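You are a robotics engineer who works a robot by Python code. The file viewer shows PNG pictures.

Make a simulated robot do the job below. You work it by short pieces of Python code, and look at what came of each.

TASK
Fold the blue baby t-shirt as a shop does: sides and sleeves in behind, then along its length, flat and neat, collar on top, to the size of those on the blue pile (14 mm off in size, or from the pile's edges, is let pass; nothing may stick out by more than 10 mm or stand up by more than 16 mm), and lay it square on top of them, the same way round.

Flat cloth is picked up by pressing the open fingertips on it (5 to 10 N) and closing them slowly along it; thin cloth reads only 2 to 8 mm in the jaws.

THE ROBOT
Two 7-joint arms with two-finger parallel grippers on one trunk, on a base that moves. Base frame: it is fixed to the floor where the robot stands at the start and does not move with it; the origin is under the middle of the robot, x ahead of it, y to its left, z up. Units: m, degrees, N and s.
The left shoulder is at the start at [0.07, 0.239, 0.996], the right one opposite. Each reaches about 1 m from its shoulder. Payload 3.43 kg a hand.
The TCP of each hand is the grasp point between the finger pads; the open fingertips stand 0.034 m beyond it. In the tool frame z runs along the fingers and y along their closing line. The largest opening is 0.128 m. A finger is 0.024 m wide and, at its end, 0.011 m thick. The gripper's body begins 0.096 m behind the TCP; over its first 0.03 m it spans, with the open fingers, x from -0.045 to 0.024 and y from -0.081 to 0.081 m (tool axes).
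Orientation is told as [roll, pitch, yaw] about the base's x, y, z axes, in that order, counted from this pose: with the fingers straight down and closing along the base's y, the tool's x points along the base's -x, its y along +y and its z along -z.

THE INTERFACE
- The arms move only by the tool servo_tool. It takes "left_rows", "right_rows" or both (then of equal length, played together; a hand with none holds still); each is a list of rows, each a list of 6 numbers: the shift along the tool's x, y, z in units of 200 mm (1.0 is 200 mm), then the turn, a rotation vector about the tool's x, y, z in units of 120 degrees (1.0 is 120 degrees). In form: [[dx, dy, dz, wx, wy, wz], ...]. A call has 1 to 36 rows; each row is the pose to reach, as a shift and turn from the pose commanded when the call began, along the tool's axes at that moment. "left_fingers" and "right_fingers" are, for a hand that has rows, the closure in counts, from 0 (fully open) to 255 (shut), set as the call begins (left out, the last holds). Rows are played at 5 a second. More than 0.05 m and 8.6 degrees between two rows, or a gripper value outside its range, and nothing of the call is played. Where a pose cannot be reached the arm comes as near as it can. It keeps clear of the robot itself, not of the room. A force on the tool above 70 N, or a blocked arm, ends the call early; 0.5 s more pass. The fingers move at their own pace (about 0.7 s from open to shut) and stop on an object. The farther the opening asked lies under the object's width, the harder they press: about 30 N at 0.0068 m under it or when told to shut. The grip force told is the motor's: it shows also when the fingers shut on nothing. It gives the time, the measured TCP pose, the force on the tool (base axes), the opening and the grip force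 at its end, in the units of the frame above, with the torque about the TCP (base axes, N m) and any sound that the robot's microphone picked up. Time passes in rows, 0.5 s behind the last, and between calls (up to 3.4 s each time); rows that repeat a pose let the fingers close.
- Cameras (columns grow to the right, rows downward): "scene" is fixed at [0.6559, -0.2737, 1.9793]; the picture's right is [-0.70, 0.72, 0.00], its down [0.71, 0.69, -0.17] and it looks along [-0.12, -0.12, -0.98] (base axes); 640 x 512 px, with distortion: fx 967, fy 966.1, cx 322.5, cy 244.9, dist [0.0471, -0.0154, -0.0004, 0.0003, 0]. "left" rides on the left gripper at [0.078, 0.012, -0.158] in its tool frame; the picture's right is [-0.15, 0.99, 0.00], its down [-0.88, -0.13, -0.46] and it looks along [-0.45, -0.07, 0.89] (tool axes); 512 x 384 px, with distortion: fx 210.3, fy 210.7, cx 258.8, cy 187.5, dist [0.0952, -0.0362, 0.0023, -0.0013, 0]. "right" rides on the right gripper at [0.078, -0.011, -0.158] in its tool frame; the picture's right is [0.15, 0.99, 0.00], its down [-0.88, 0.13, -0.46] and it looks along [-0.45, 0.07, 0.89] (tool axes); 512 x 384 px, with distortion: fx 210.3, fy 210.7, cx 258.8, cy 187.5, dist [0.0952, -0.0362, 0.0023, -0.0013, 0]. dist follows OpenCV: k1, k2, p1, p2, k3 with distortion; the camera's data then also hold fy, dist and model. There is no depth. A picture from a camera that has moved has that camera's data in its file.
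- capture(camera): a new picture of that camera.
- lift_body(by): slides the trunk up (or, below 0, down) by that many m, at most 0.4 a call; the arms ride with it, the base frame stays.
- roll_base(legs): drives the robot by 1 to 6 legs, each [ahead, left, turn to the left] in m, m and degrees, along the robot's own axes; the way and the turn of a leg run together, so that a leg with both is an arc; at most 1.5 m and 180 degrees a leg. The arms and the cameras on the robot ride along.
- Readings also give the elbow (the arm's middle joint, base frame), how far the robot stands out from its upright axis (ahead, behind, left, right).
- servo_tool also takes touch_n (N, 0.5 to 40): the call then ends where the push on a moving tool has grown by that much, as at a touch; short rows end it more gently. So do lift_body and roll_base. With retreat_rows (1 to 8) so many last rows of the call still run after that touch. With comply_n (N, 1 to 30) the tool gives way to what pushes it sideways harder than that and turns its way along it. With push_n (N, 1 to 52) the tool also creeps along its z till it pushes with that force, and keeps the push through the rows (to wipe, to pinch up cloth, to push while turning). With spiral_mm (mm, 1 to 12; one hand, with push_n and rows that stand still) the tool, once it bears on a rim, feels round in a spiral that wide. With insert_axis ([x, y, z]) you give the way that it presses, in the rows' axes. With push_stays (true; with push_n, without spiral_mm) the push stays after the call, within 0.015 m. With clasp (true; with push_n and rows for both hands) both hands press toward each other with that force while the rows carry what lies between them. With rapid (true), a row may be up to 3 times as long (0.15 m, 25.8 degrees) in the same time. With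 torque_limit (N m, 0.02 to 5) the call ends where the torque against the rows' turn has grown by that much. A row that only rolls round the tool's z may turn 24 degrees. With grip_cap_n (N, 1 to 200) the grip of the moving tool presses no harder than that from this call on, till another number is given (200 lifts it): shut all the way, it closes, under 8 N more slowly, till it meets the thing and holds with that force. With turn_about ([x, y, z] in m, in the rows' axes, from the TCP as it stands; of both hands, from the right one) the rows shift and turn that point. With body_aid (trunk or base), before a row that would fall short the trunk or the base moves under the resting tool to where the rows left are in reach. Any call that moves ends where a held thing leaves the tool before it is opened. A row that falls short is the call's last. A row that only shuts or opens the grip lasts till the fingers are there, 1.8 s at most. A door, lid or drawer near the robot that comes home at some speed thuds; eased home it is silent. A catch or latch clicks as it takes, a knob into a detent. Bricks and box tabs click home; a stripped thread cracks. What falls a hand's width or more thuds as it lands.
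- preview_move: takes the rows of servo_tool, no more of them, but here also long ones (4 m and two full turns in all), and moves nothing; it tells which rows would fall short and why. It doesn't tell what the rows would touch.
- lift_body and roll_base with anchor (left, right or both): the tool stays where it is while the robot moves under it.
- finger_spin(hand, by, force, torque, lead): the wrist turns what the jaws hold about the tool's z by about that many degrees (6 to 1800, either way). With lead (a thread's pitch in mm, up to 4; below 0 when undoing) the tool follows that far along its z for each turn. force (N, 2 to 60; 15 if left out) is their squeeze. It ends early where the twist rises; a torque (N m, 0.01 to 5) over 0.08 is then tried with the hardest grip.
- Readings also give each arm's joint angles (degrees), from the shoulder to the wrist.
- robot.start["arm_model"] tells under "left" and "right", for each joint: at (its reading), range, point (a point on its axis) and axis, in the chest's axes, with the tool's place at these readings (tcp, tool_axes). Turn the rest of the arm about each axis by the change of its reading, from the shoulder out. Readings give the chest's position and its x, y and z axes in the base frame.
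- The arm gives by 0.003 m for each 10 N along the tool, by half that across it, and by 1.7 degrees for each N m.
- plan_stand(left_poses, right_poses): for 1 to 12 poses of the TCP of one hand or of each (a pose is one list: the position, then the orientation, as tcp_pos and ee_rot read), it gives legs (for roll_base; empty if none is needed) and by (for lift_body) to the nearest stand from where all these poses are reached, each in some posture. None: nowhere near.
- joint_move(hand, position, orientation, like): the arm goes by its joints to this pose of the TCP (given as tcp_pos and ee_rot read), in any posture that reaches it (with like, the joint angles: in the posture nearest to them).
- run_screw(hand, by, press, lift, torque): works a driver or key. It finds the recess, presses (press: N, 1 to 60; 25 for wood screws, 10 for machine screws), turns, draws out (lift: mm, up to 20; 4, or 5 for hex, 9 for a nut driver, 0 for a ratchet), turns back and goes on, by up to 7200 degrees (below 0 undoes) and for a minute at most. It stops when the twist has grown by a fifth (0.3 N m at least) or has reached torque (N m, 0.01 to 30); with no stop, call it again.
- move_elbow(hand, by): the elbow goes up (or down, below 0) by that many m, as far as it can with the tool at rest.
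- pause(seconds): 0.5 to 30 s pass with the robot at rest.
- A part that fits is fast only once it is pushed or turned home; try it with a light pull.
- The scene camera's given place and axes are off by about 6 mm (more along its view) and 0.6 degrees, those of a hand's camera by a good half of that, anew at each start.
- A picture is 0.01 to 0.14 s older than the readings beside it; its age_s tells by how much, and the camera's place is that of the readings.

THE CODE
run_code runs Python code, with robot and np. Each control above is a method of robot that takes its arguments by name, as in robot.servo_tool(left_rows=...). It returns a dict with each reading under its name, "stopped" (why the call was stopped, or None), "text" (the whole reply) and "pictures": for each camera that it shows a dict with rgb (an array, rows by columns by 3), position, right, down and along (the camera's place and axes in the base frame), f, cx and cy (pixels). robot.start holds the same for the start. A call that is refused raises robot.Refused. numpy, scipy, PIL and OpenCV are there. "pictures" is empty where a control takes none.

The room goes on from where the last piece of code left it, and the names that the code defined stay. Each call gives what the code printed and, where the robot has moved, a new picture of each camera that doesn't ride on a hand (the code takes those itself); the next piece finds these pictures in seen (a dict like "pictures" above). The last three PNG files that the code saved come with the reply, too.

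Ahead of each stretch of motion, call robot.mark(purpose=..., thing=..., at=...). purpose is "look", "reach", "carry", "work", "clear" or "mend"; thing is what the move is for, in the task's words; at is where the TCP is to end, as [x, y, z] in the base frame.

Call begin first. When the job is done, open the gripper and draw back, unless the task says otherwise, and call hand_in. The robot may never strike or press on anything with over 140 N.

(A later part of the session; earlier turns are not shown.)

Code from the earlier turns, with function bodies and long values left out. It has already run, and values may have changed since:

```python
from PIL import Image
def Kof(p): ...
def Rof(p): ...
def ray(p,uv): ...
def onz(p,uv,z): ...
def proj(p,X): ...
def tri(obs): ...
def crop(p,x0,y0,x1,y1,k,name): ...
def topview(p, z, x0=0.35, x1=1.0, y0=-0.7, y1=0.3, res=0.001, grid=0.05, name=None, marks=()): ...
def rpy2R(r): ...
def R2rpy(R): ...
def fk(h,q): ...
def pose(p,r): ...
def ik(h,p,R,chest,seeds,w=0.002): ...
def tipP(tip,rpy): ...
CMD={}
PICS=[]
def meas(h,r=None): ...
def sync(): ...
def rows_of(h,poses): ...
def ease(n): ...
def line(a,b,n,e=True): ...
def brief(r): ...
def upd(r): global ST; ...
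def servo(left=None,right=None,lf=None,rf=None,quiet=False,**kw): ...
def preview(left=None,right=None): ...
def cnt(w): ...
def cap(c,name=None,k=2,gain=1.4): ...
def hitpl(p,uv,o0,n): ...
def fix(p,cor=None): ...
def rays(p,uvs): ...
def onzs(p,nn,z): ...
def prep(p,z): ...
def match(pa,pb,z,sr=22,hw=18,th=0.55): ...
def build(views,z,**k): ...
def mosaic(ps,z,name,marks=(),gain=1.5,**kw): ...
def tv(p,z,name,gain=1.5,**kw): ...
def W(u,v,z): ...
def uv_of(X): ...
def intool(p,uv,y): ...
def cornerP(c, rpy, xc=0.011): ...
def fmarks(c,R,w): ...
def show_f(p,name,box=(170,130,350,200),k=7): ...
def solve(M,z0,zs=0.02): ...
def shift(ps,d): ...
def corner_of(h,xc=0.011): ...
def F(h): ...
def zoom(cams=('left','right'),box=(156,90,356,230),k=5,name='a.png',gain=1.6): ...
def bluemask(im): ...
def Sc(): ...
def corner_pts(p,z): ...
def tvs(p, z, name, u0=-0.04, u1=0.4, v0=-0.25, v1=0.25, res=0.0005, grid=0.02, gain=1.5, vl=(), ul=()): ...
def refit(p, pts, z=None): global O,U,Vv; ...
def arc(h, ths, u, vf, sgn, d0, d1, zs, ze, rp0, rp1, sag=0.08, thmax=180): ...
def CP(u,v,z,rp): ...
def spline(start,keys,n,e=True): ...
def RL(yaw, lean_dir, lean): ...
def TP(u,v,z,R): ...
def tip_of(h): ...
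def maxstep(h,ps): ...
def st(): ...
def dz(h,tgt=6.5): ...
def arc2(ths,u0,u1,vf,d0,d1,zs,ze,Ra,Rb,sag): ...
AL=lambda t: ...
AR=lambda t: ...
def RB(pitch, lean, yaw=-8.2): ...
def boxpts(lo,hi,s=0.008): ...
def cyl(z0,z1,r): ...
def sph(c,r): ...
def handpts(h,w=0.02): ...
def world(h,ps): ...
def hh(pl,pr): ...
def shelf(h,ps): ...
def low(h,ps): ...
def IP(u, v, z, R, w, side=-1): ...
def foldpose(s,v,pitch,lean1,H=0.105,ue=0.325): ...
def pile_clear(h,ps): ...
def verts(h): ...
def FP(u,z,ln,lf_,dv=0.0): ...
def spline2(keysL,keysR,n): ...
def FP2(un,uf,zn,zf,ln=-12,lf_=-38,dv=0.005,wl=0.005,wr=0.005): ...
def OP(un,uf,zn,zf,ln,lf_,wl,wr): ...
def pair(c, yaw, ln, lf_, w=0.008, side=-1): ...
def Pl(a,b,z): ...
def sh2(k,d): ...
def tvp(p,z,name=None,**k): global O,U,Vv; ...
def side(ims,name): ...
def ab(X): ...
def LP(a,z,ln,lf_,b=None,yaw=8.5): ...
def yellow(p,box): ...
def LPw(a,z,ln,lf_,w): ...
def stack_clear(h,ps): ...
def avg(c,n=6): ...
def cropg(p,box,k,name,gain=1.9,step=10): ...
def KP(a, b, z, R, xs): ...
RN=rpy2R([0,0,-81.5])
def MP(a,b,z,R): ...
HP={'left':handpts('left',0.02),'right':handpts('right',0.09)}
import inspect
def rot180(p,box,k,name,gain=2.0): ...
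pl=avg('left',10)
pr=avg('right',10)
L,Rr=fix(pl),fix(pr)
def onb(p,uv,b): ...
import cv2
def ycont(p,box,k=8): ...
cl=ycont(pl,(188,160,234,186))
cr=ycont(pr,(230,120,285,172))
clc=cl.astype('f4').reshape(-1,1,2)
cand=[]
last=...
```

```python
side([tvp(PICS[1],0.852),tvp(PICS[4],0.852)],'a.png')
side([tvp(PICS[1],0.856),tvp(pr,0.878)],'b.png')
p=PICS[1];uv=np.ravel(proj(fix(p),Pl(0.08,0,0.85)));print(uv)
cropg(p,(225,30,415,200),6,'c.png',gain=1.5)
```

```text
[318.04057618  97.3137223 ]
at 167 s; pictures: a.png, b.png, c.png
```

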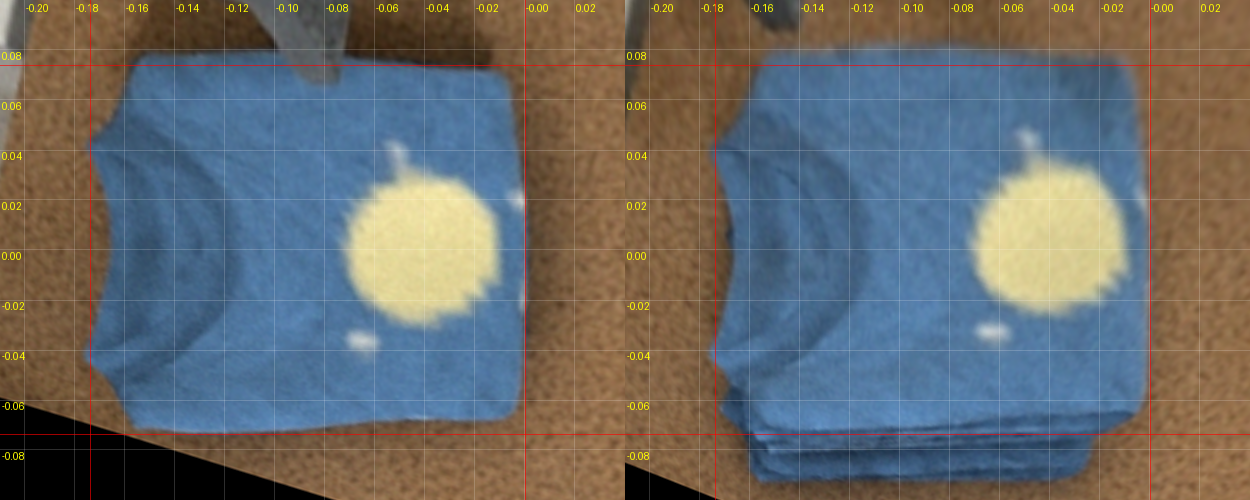

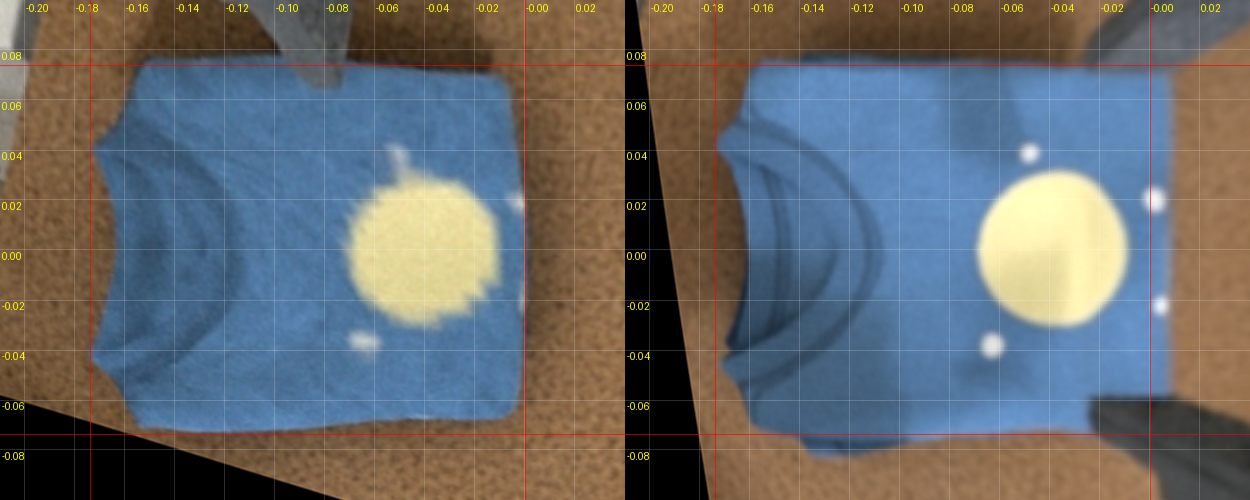

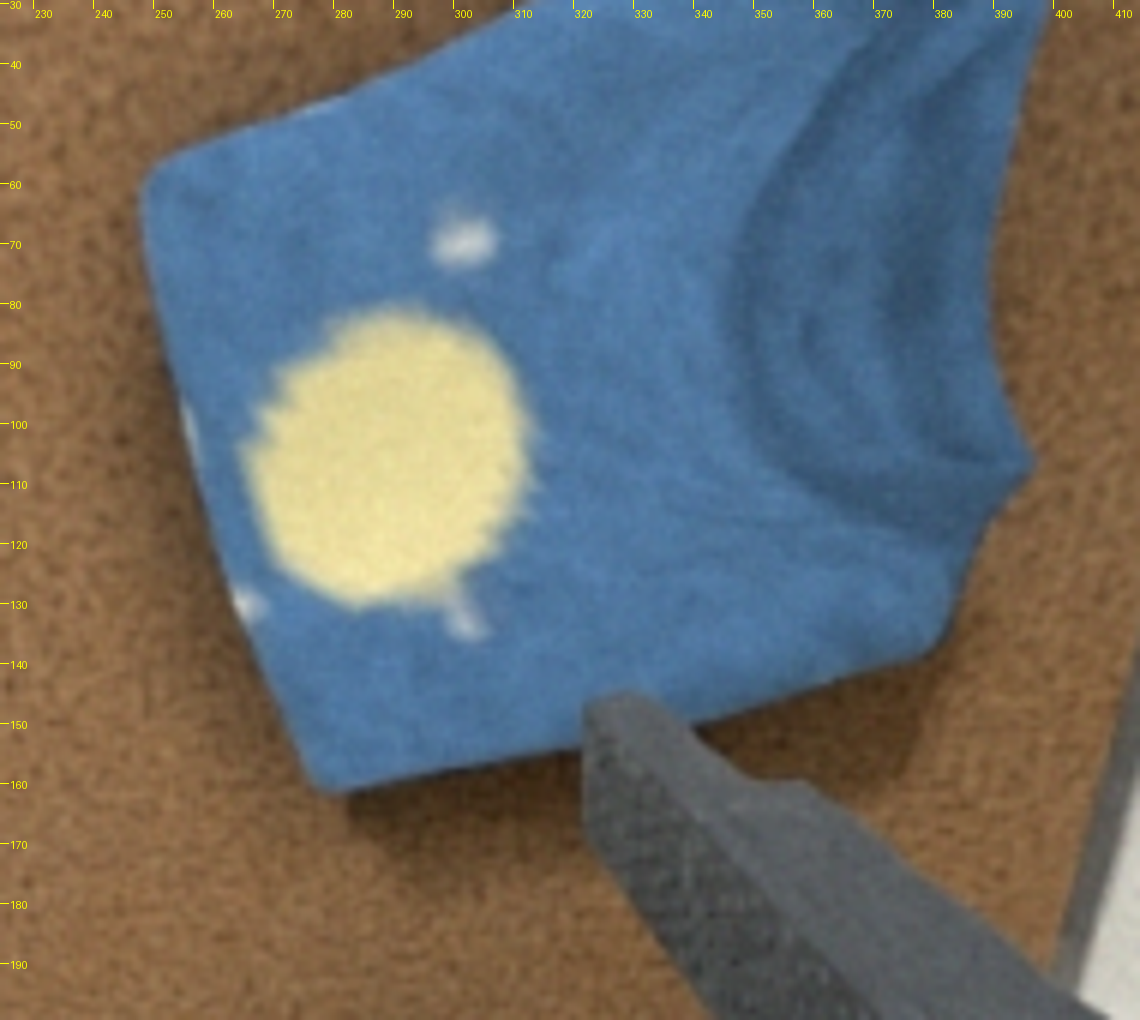

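```python
RT=RB(-10,0,8.5)
for R_,nm in((RN,'RN'),(RB(0,0,8.5),'yaw8.5')):
    for b in(0.083,0.104):
        pR=MP(0.12,b,0.858,R_);pL=KP(0.123,-0.066,0.860,RT,-1)
        print(nm,b,pR[0].round(3),'shelf',round(shelf('right',pR),3),'hh',round(hh(pL,pR),3))
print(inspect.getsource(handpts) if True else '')
print({h:HP[h].shape for h in HP},{h:(HP[h].min(0).round(3),HP[h].max(0).round(3)) for h in HP})
```

```text
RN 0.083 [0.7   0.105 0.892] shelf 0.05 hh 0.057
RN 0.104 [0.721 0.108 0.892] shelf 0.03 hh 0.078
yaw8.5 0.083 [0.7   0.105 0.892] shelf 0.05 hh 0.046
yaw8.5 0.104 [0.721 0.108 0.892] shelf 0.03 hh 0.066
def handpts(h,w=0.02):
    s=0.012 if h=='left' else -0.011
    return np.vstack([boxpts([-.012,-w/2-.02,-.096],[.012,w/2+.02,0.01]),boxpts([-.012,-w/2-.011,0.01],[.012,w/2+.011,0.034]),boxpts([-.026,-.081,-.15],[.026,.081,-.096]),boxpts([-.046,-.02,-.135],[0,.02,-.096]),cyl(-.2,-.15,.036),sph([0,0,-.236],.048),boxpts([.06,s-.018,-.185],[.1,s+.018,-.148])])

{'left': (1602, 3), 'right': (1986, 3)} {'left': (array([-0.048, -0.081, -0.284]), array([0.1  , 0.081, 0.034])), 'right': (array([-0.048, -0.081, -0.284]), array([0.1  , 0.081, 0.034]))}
at 167 s; pictures: none, as the robot has not moved
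```

```python
kl=[KP(0.121,-0.112,0.872,RB(-18,0,8.5),-1),KP(0.121,-0.097,0.843,RT,-1)]
kr=[MP(0.10,0.075,0.935,RN),MP(0.116,0.101,0.895,RN),MP(0.118,0.101,0.857,RN)]
A=spline(CMD['left'],kl,12);B=spline(CMD['right'],kr,12)
A2=spline(A[-1],[KP(0.121,-0.087,0.8465,RT,-1),KP(0.123,-0.0775,0.8555,RT,-1),KP(0.125,-0.066,0.8595,RT,-1)],9)
B2=spline(B[-1],[MP(0.119,0.090,0.857,RN),MP(0.121,0.0835,0.858,RN)],6);B2+=[B2[-1]]*3
AL_,BR_=A+A2,B+B2
print(maxstep('left',AL_),maxstep('right',BR_),min(hh(a,b) for a,b in zip(AL_,BR_)),min(shelf('right',b) for b in BR_))
print([round(stack_clear('left',a),3) for a in A],[round(stack_clear('right',b),3) for b in B])
print(preview(left=AL_,right=BR_))
```

```text
(np.float64(0.009), np.float64(4.2)) (np.float64(0.02), np.float64(0.0)) 0.05770140292354211 0.003662557689784629
[np.float64(0.043), np.float64(0.04), np.float64(0.035), np.float64(0.03), np.float64(0.028), np.float64(0.028), np.float64(0.03), np.float64(0.032), np.float64(0.03), np.float64(0.026), np.float64(0.021), np.float64(0.017)] [np.float64(0.073), np.float64(0.071), np.float64(0.067), np.float64(0.061), np.float64(0.054), np.float64(0.045), np.float64(0.034), np.float64(0.018), np.float64(0.003), np.float64(0.0), np.float64(0.0), np.float64(0.0)]
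every row is in reach
{'stopped': None, 'text': 'every row is in reach', 'every row is in reach': '', 'pictures': {}}
at 167 s; pictures: scene
```

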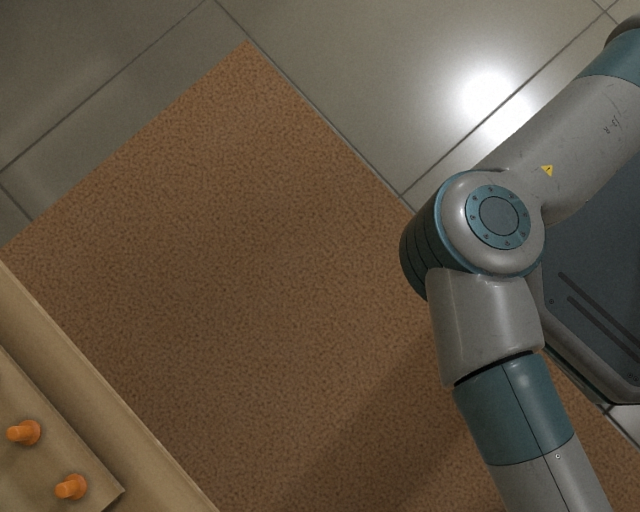

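```python
RV=RB(0,0,8.5)
kr=[MP(0.085,0.045,0.945,RB(0,0,-22)),MP(0.108,0.090,0.912,RV),MP(0.114,0.102,0.885,RV),MP(0.114,0.102,0.857,RV)]
n=16
A=spline(CMD['left'],kl,n);B=spline(CMD['right'],kr,n)
print([round(shelf('right',b),3) for b in B]);print(maxstep('right',B))
A2=spline(A[-1],[KP(0.121,-0.087,0.8465,RT,-1),KP(0.123,-0.0775,0.8555,RT,-1),KP(0.125,-0.066,0.8595,RT,-1)],9)
B2=spline(B[-1],[MP(0.115,0.091,0.857,RV),MP(0.117,0.0845,0.858,RV)],6);B2+=[B2[-1]]*3
AL_,BR_=A+A2,B+B2
print(maxstep('left',AL_),maxstep('right',BR_),min(hh(a,b) for a,b in zip(AL_,BR_)),min(shelf('right',b) for b in BR_))
print([float(round(stack_clear('right',b),3)) for b in B])
```

```text
[np.float64(0.077), np.float64(0.075), np.float64(0.073), np.float64(0.072), np.float64(0.071), np.float64(0.072), np.float64(0.074), np.float64(0.077), np.float64(0.074), np.float64(0.067), np.float64(0.058), np.float64(0.05), np.float64(0.041), np.float64(0.031), np.float64(0.03), np.float64(0.03)]
(np.float64(0.023), np.float64(8.8))
(np.float64(0.007), np.float64(3.1)) (np.float64(0.023), np.float64(8.8)) 0.047086908844680204 0.03033322957706175
[0.073, 0.072, 0.071, 0.069, 0.066, 0.063, 0.059, 0.054, 0.05, 0.045, 0.038, 0.03, 0.02, 0.009, 0.01, 0.01]
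at 167 s; pictures: none, as the robot has not moved
```

```python
n=18
A=spline(CMD['left'],kl,n);B=spline(CMD['right'],kr,n)
print(maxstep('right',B),preview(left=A+A2,right=B+B2)['text'])
robot.mark(purpose='work',thing='blue baby t-shirt (square the hem sides)',at=A2[-1][0].tolist())
r=servo(left=A+A2,right=B+B2,rf=cnt(0.03));st()
pl2=avg('left');pr2=avg('right')
Image.fromarray(np.clip(pr2['rgb']*1.6,0,255).astype('u1')).resize((1024,768),Image.BICUBIC).save('r.png')
Image.fromarray(np.clip(pl2['rgb']*1.6,0,255).astype('u1')).resize((1024,768),Image.BICUBIC).save('l.png')
side([tvp(pl2,0.88),tvp(pr2,0.88)],'tv.png')
```

```text
every row is in reach
(np.float64(0.022), np.float64(7.9)) every row is in reach
t 173.3 stopped None
  left [0.5348, 0.0848, 0.8921] [0.0, -10.0, 8.5] F [-1.2, -0.3, 0.5] w 0.0164 g 0.1 q [117.5, 26.9, -103.1, 115.6, 101.9, -80.5, 93.9] el [0.422, 0.405, 1.174]
  right [0.7021, 0.1018, 0.8917] [-0.1, 0.2, 8.4] F [1.6, -0.1, 0.6] w 0.0297 g 0.1 q [102.1, -6.7, -90.2, 48.0, -80.1, 96.8, -132.8] el [0.483, -0.156, 1.086]
  chest [0.0038, -0.0008, 0.9972] ["left joints allow a turn about the tool's z of: [260.0, -80.0]", "right joints allow a turn about the tool's z of: [310.0, -30.0]"]
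{'left': ([-2.6, -0.3, 3.8], 0.0164, 0.1, [-0.213, -0.2243, 0.0596]), 'right': ([1.3, 0.1, 0.7], 0.0297, 0.1, [-0.2521, -0.0669, 0.0587])} None
at 174 s; pictures: scene, r.png, l.png, tv.png
```

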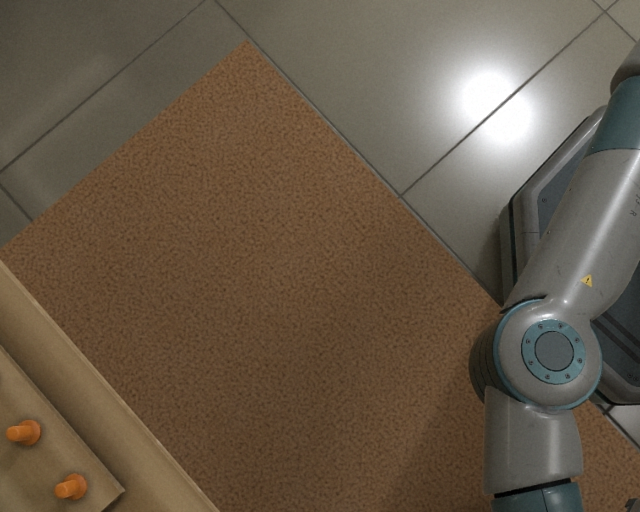

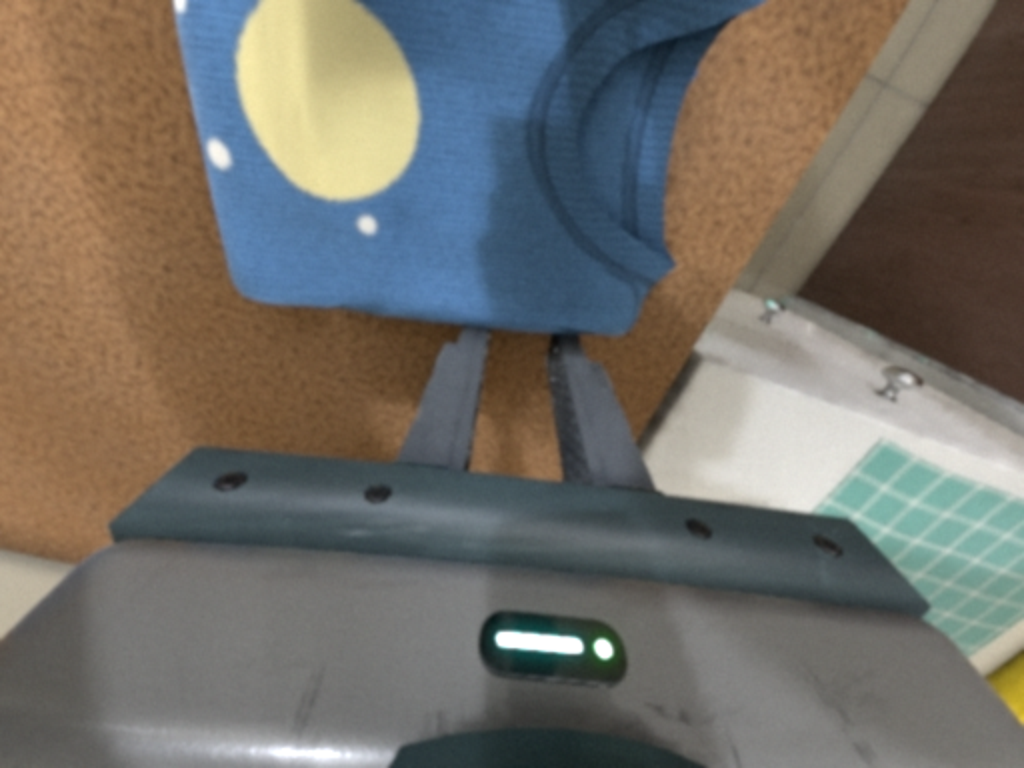

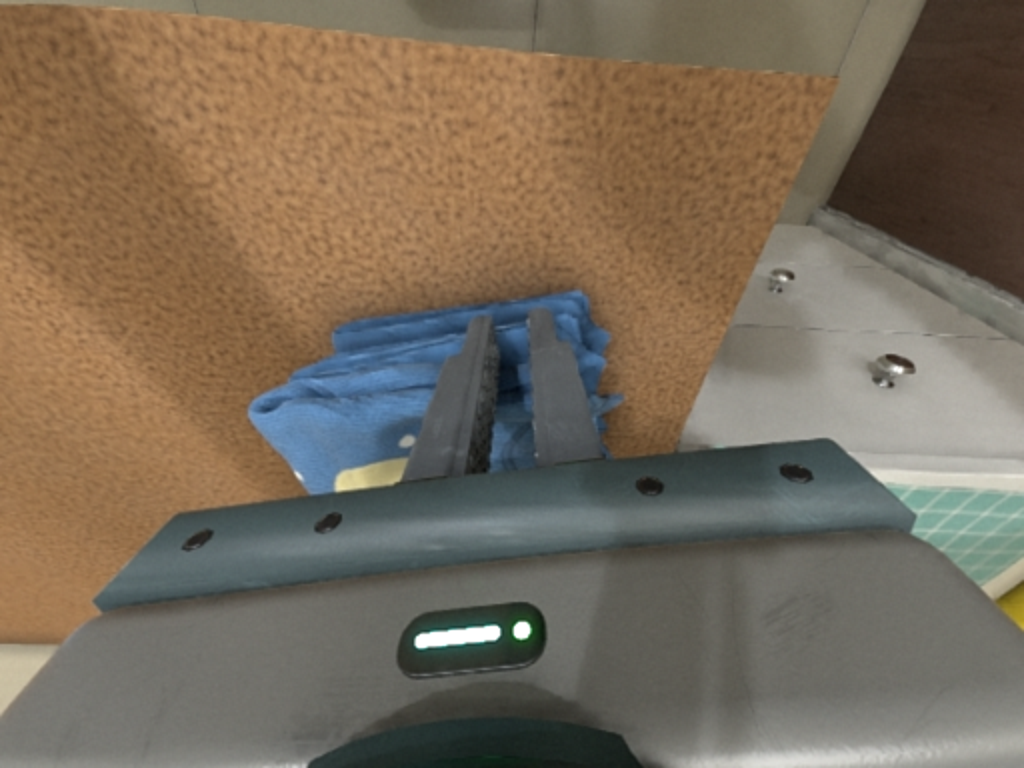

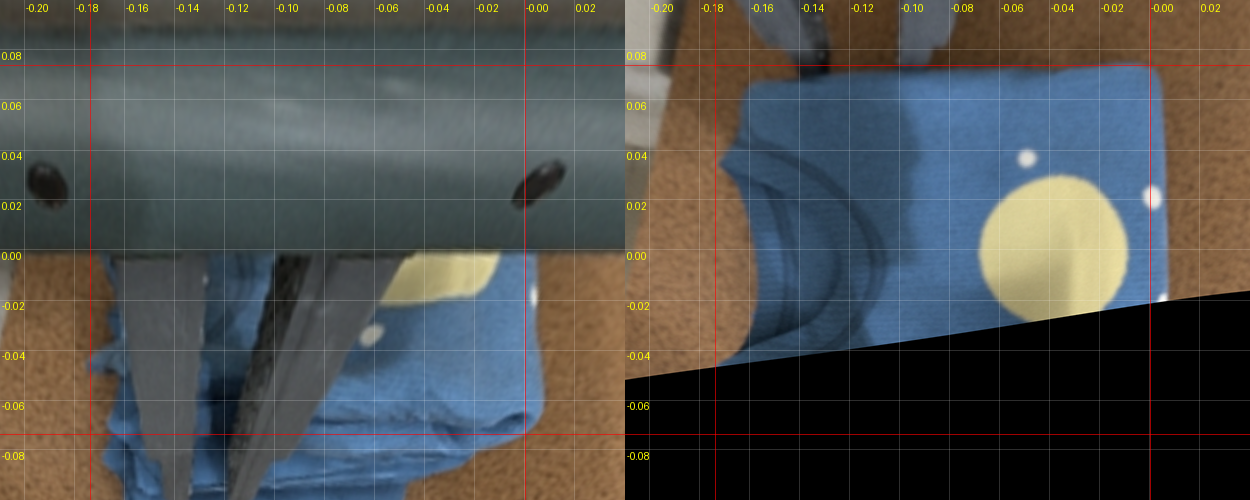

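```python
rot180(pl2,(115,135,325,255),6,'l2.png',2.0)
cropg(pl2,(115,135,325,255),6,'l.png',2.0)
cropg(pr2,(80,0,400,200),4,'r.png',1.8)
```

```text
at 174 s; pictures: l2.png, l.png, r.png
```

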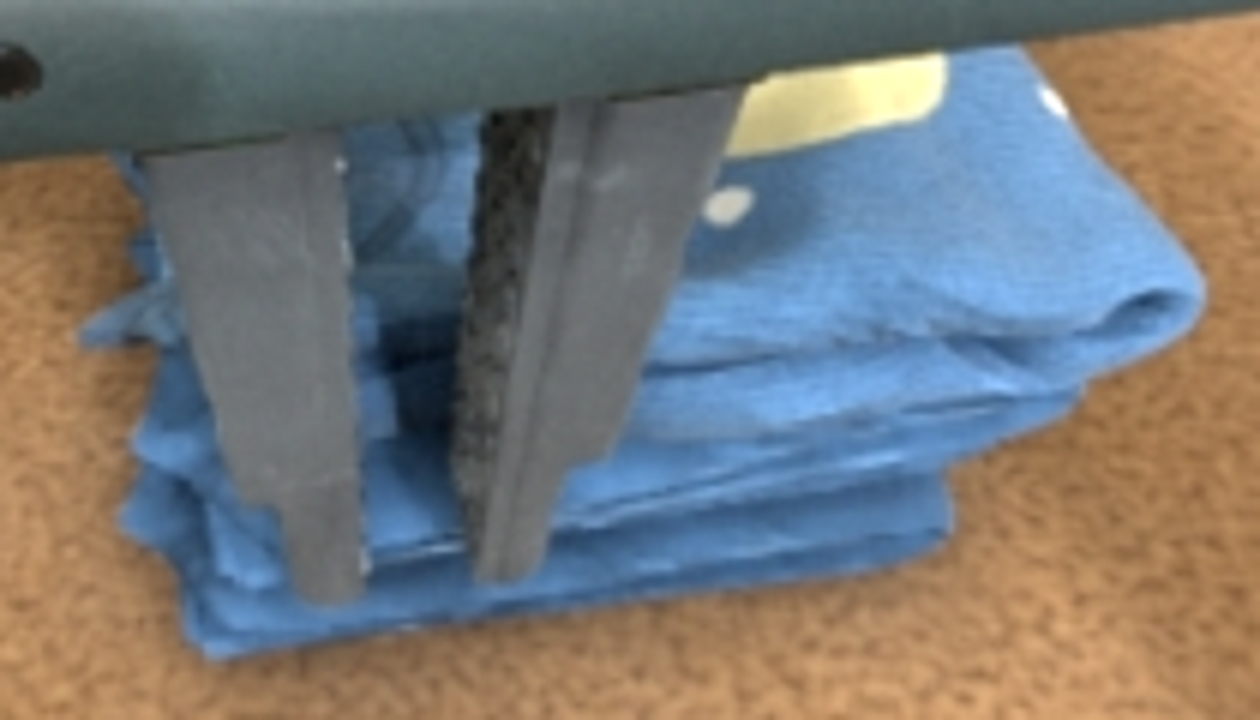

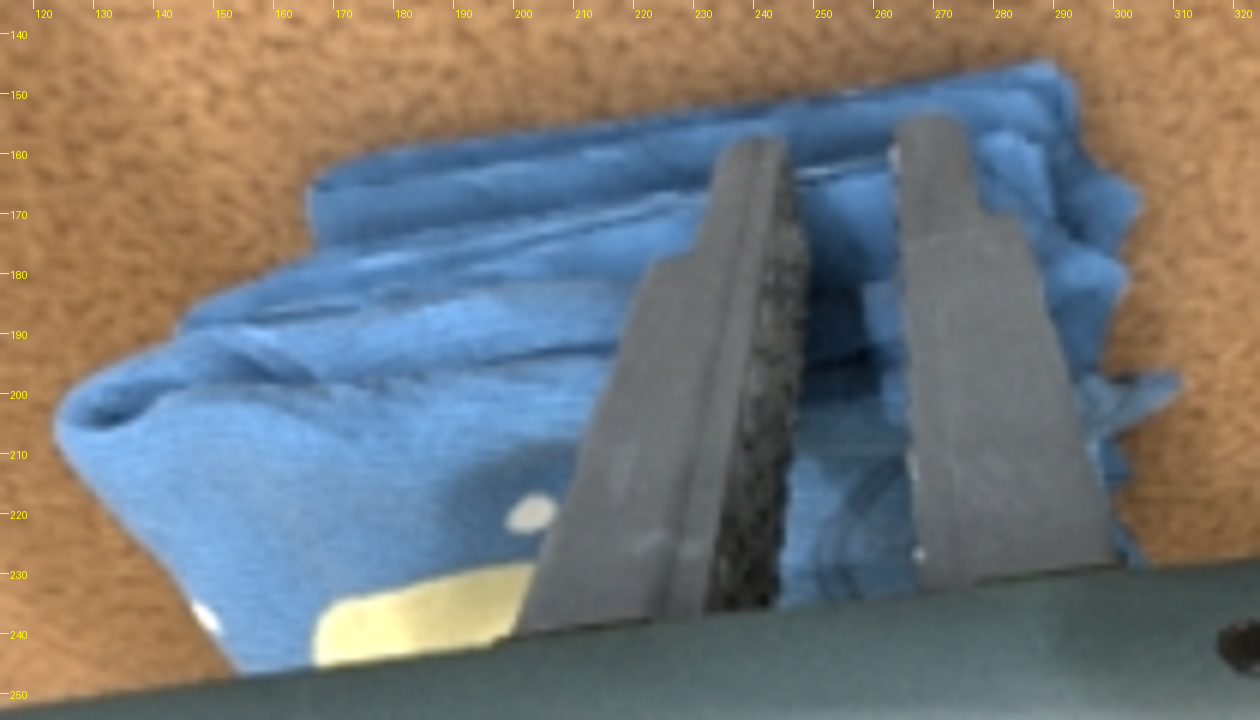

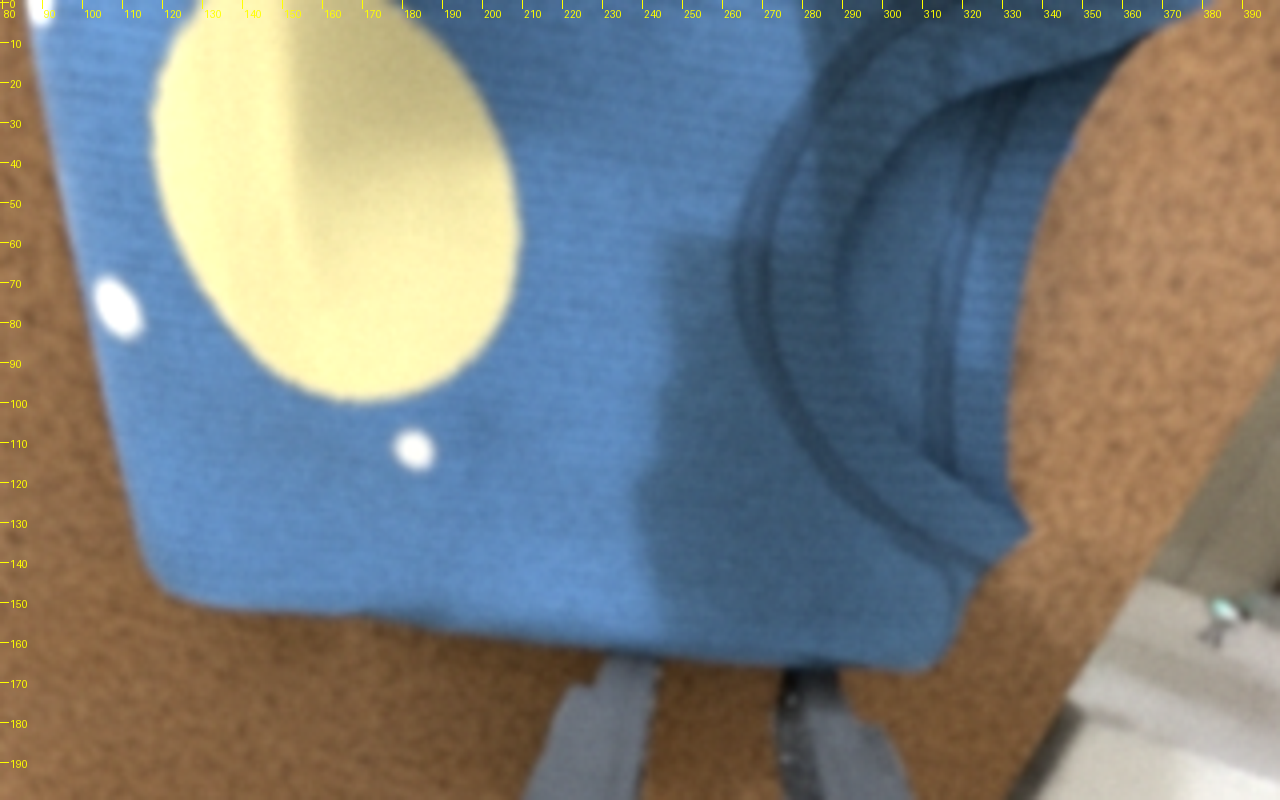

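```python
Lw=(np.array([0.485,0.075,0.95]),RB(-46,0,8.5))
B=spline(CMD['right'],[MP(0.117,0.099,0.860,RV),MP(0.115,0.099,0.90,RV),MP(0.10,0.062,0.968,RV)],14)
A=[CMD['left']]*2+spline(CMD['left'],[KP(0.125,-0.092,0.861,RT,-1),KP(0.124,-0.112,0.885,RB(-20,0,8.5),-1),Lw],12)
print(maxstep('left',A),maxstep('right',B),min(hh(a,b) for a,b in zip(A,B)),min(shelf('right',b) for b in B))
assert min(hh(a,b) for a,b in zip(A,B))>0.02 and min(shelf('right',b) for b in B)>0.02
robot.mark(purpose='clear',thing='blue baby t-shirt',at=B[-1][0].tolist())
r=servo(left=A,right=B);st()
pl3=avg('left',10);pr3=avg('right',10)
rot180(pl3,(150,78,310,198),8,'l2.png',2.2)
Image.fromarray(np.clip(pr3['rgb']*1.6,0,255).astype('u1')).resize((1024,768),Image.BICUBIC).save('r.png')
side([tvp(pr3,0.878),tvp(pr3,0.86)],'tv.png')
```

```text
(np.float64(0.013), np.float64(4.9)) (np.float64(0.014), np.float64(0.0)) 0.05462701832923687 0.033479119962944504
t 177.6 stopped None
  left [0.4854, 0.0746, 0.9504] [-0.2, -45.8, 8.6] F [2.1, 0.0, -3.2] w 0.0164 g 0.1 q [130.6, 18.5, -104.4, 140.4, 77.6, -88.4, 128.9] el [0.389, 0.346, 1.261]
  right [0.6824, 0.081, 1.0016] [-0.1, 0.2, 8.4] F [0.4, 0.3, -0.5] w 0.0297 g 0.1 q [110.4, -5.4, -86.3, 46.8, -76.1, 105.0, -133.4] el [0.4669, -0.166, 1.146]
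  chest [0.0037, -0.0011, 0.9962] ["left joints allow a turn about the tool's z of: [320.0, -50.0]", "right joints allow a turn about the tool's z of: [320.0, -30.0]"]
{'left': ([0.7, 0.0, 0.1], 0.0164, 0.1, [-0.201, -0.254, 0.1277]), 'right': ([0.1, 0.5, -0.4], 0.0297, 0.1, [-0.2286, -0.0834, 0.1686])} None
at 178 s; pictures: scene, l2.png, r.png, tv.png
```

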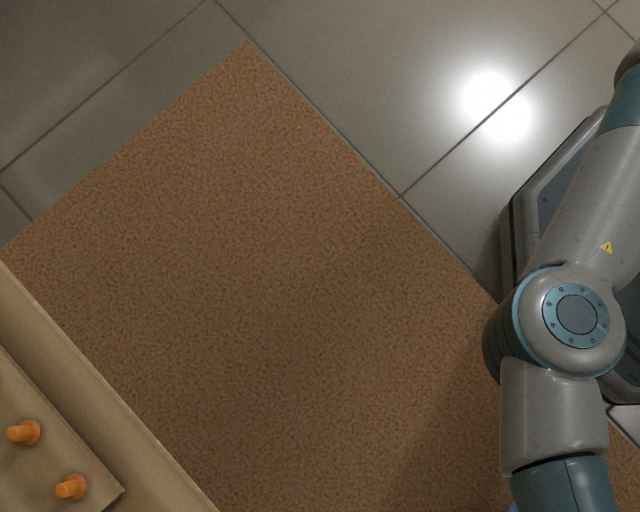

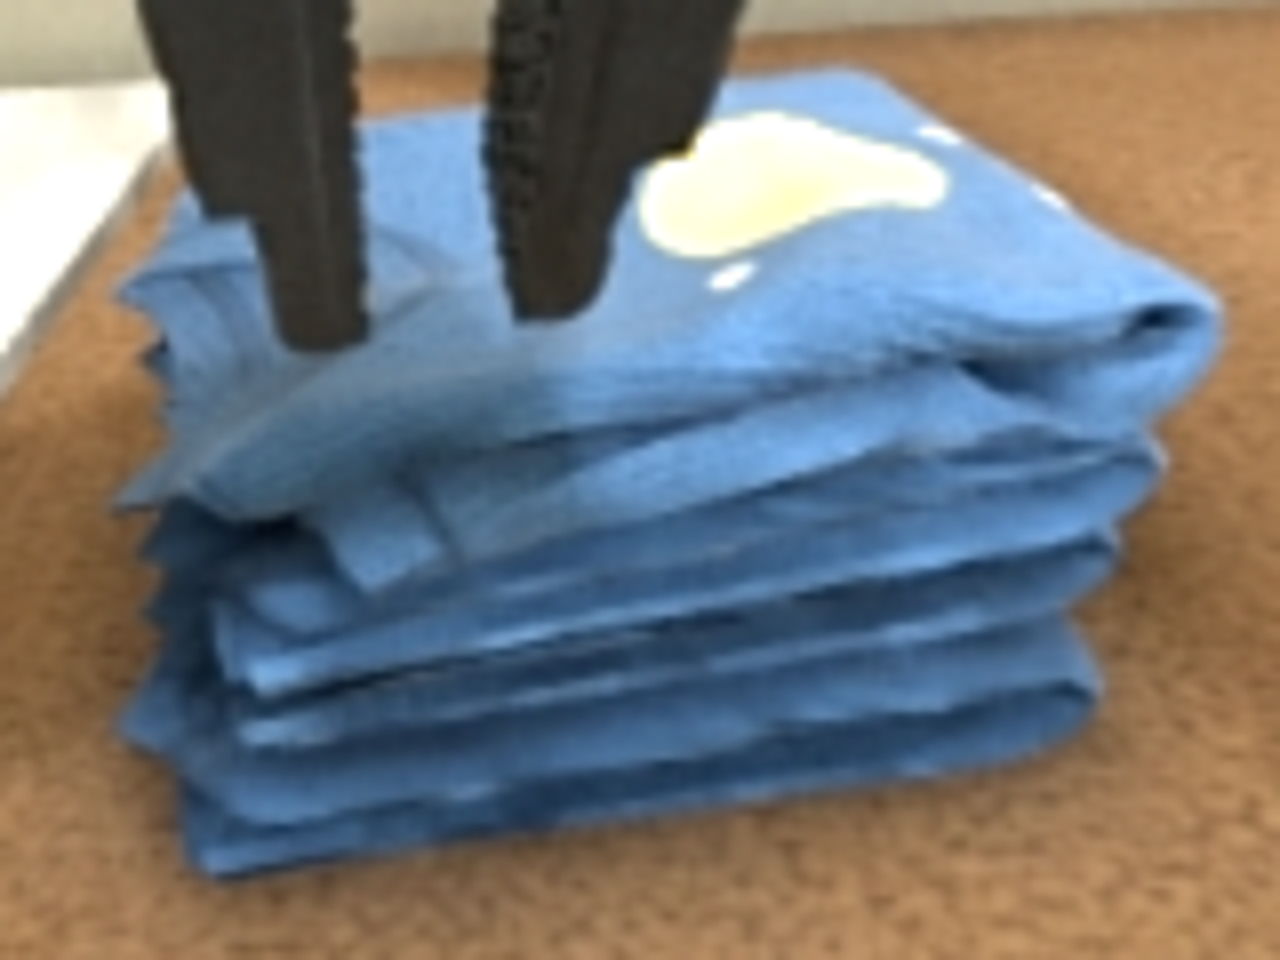

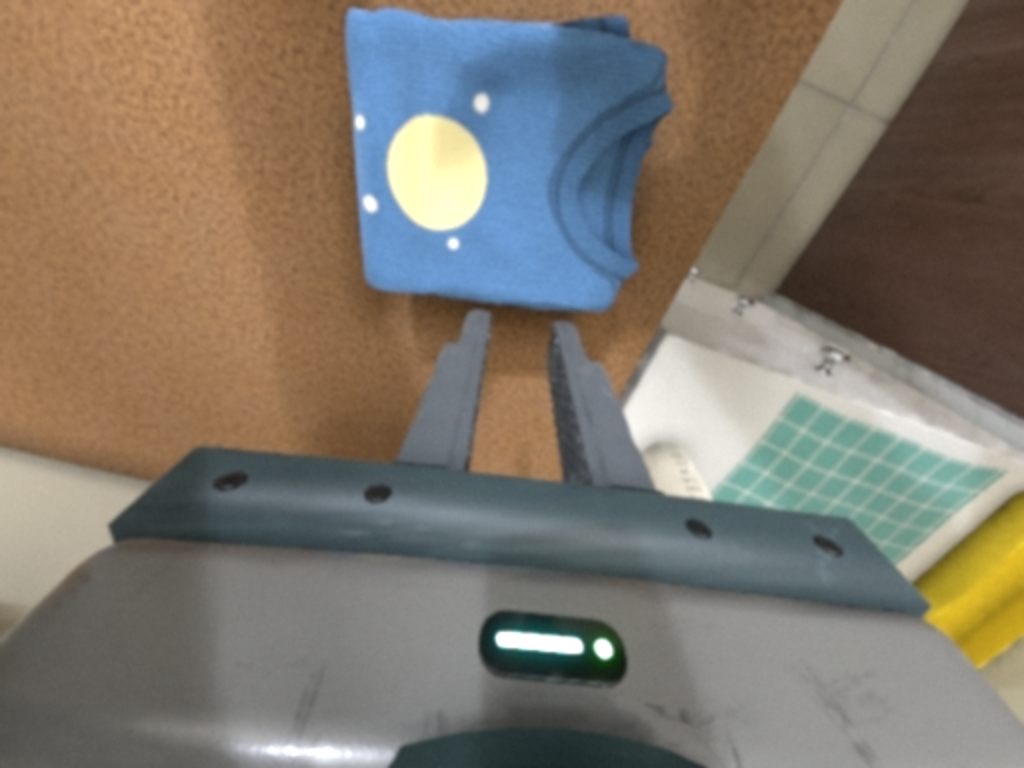

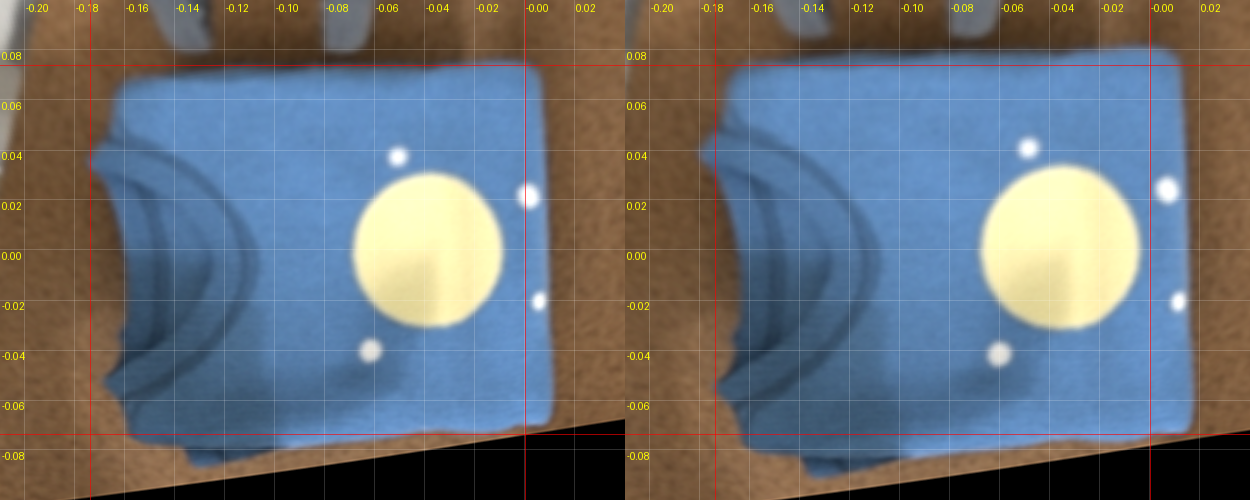

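```python
cropg(pl3,(150,78,310,198),8,'l.png',gain=2.1)
cropg(pr3,(165,0,345,165),6,'r.png',gain=1.7)
def g(p):return Image.fromarray(np.clip(p['rgb']*2.3,0,255).astype('u1')).crop((150,78,310,168)).resize((1280,720),Image.BICUBIC).rotate(180)
I=Image.new('RGB',(1280,1440));I.paste(g(pl),(0,0));I.paste(g(pl3),(0,720));I.save('cmp.png')
print(pl['position'],pl3['position'])
```

```text
[0.3185 0.0611 1.005 ] [0.3184 0.0618 1.005 ]
at 178 s; pictures: l.png, r.png, cmp.png
```

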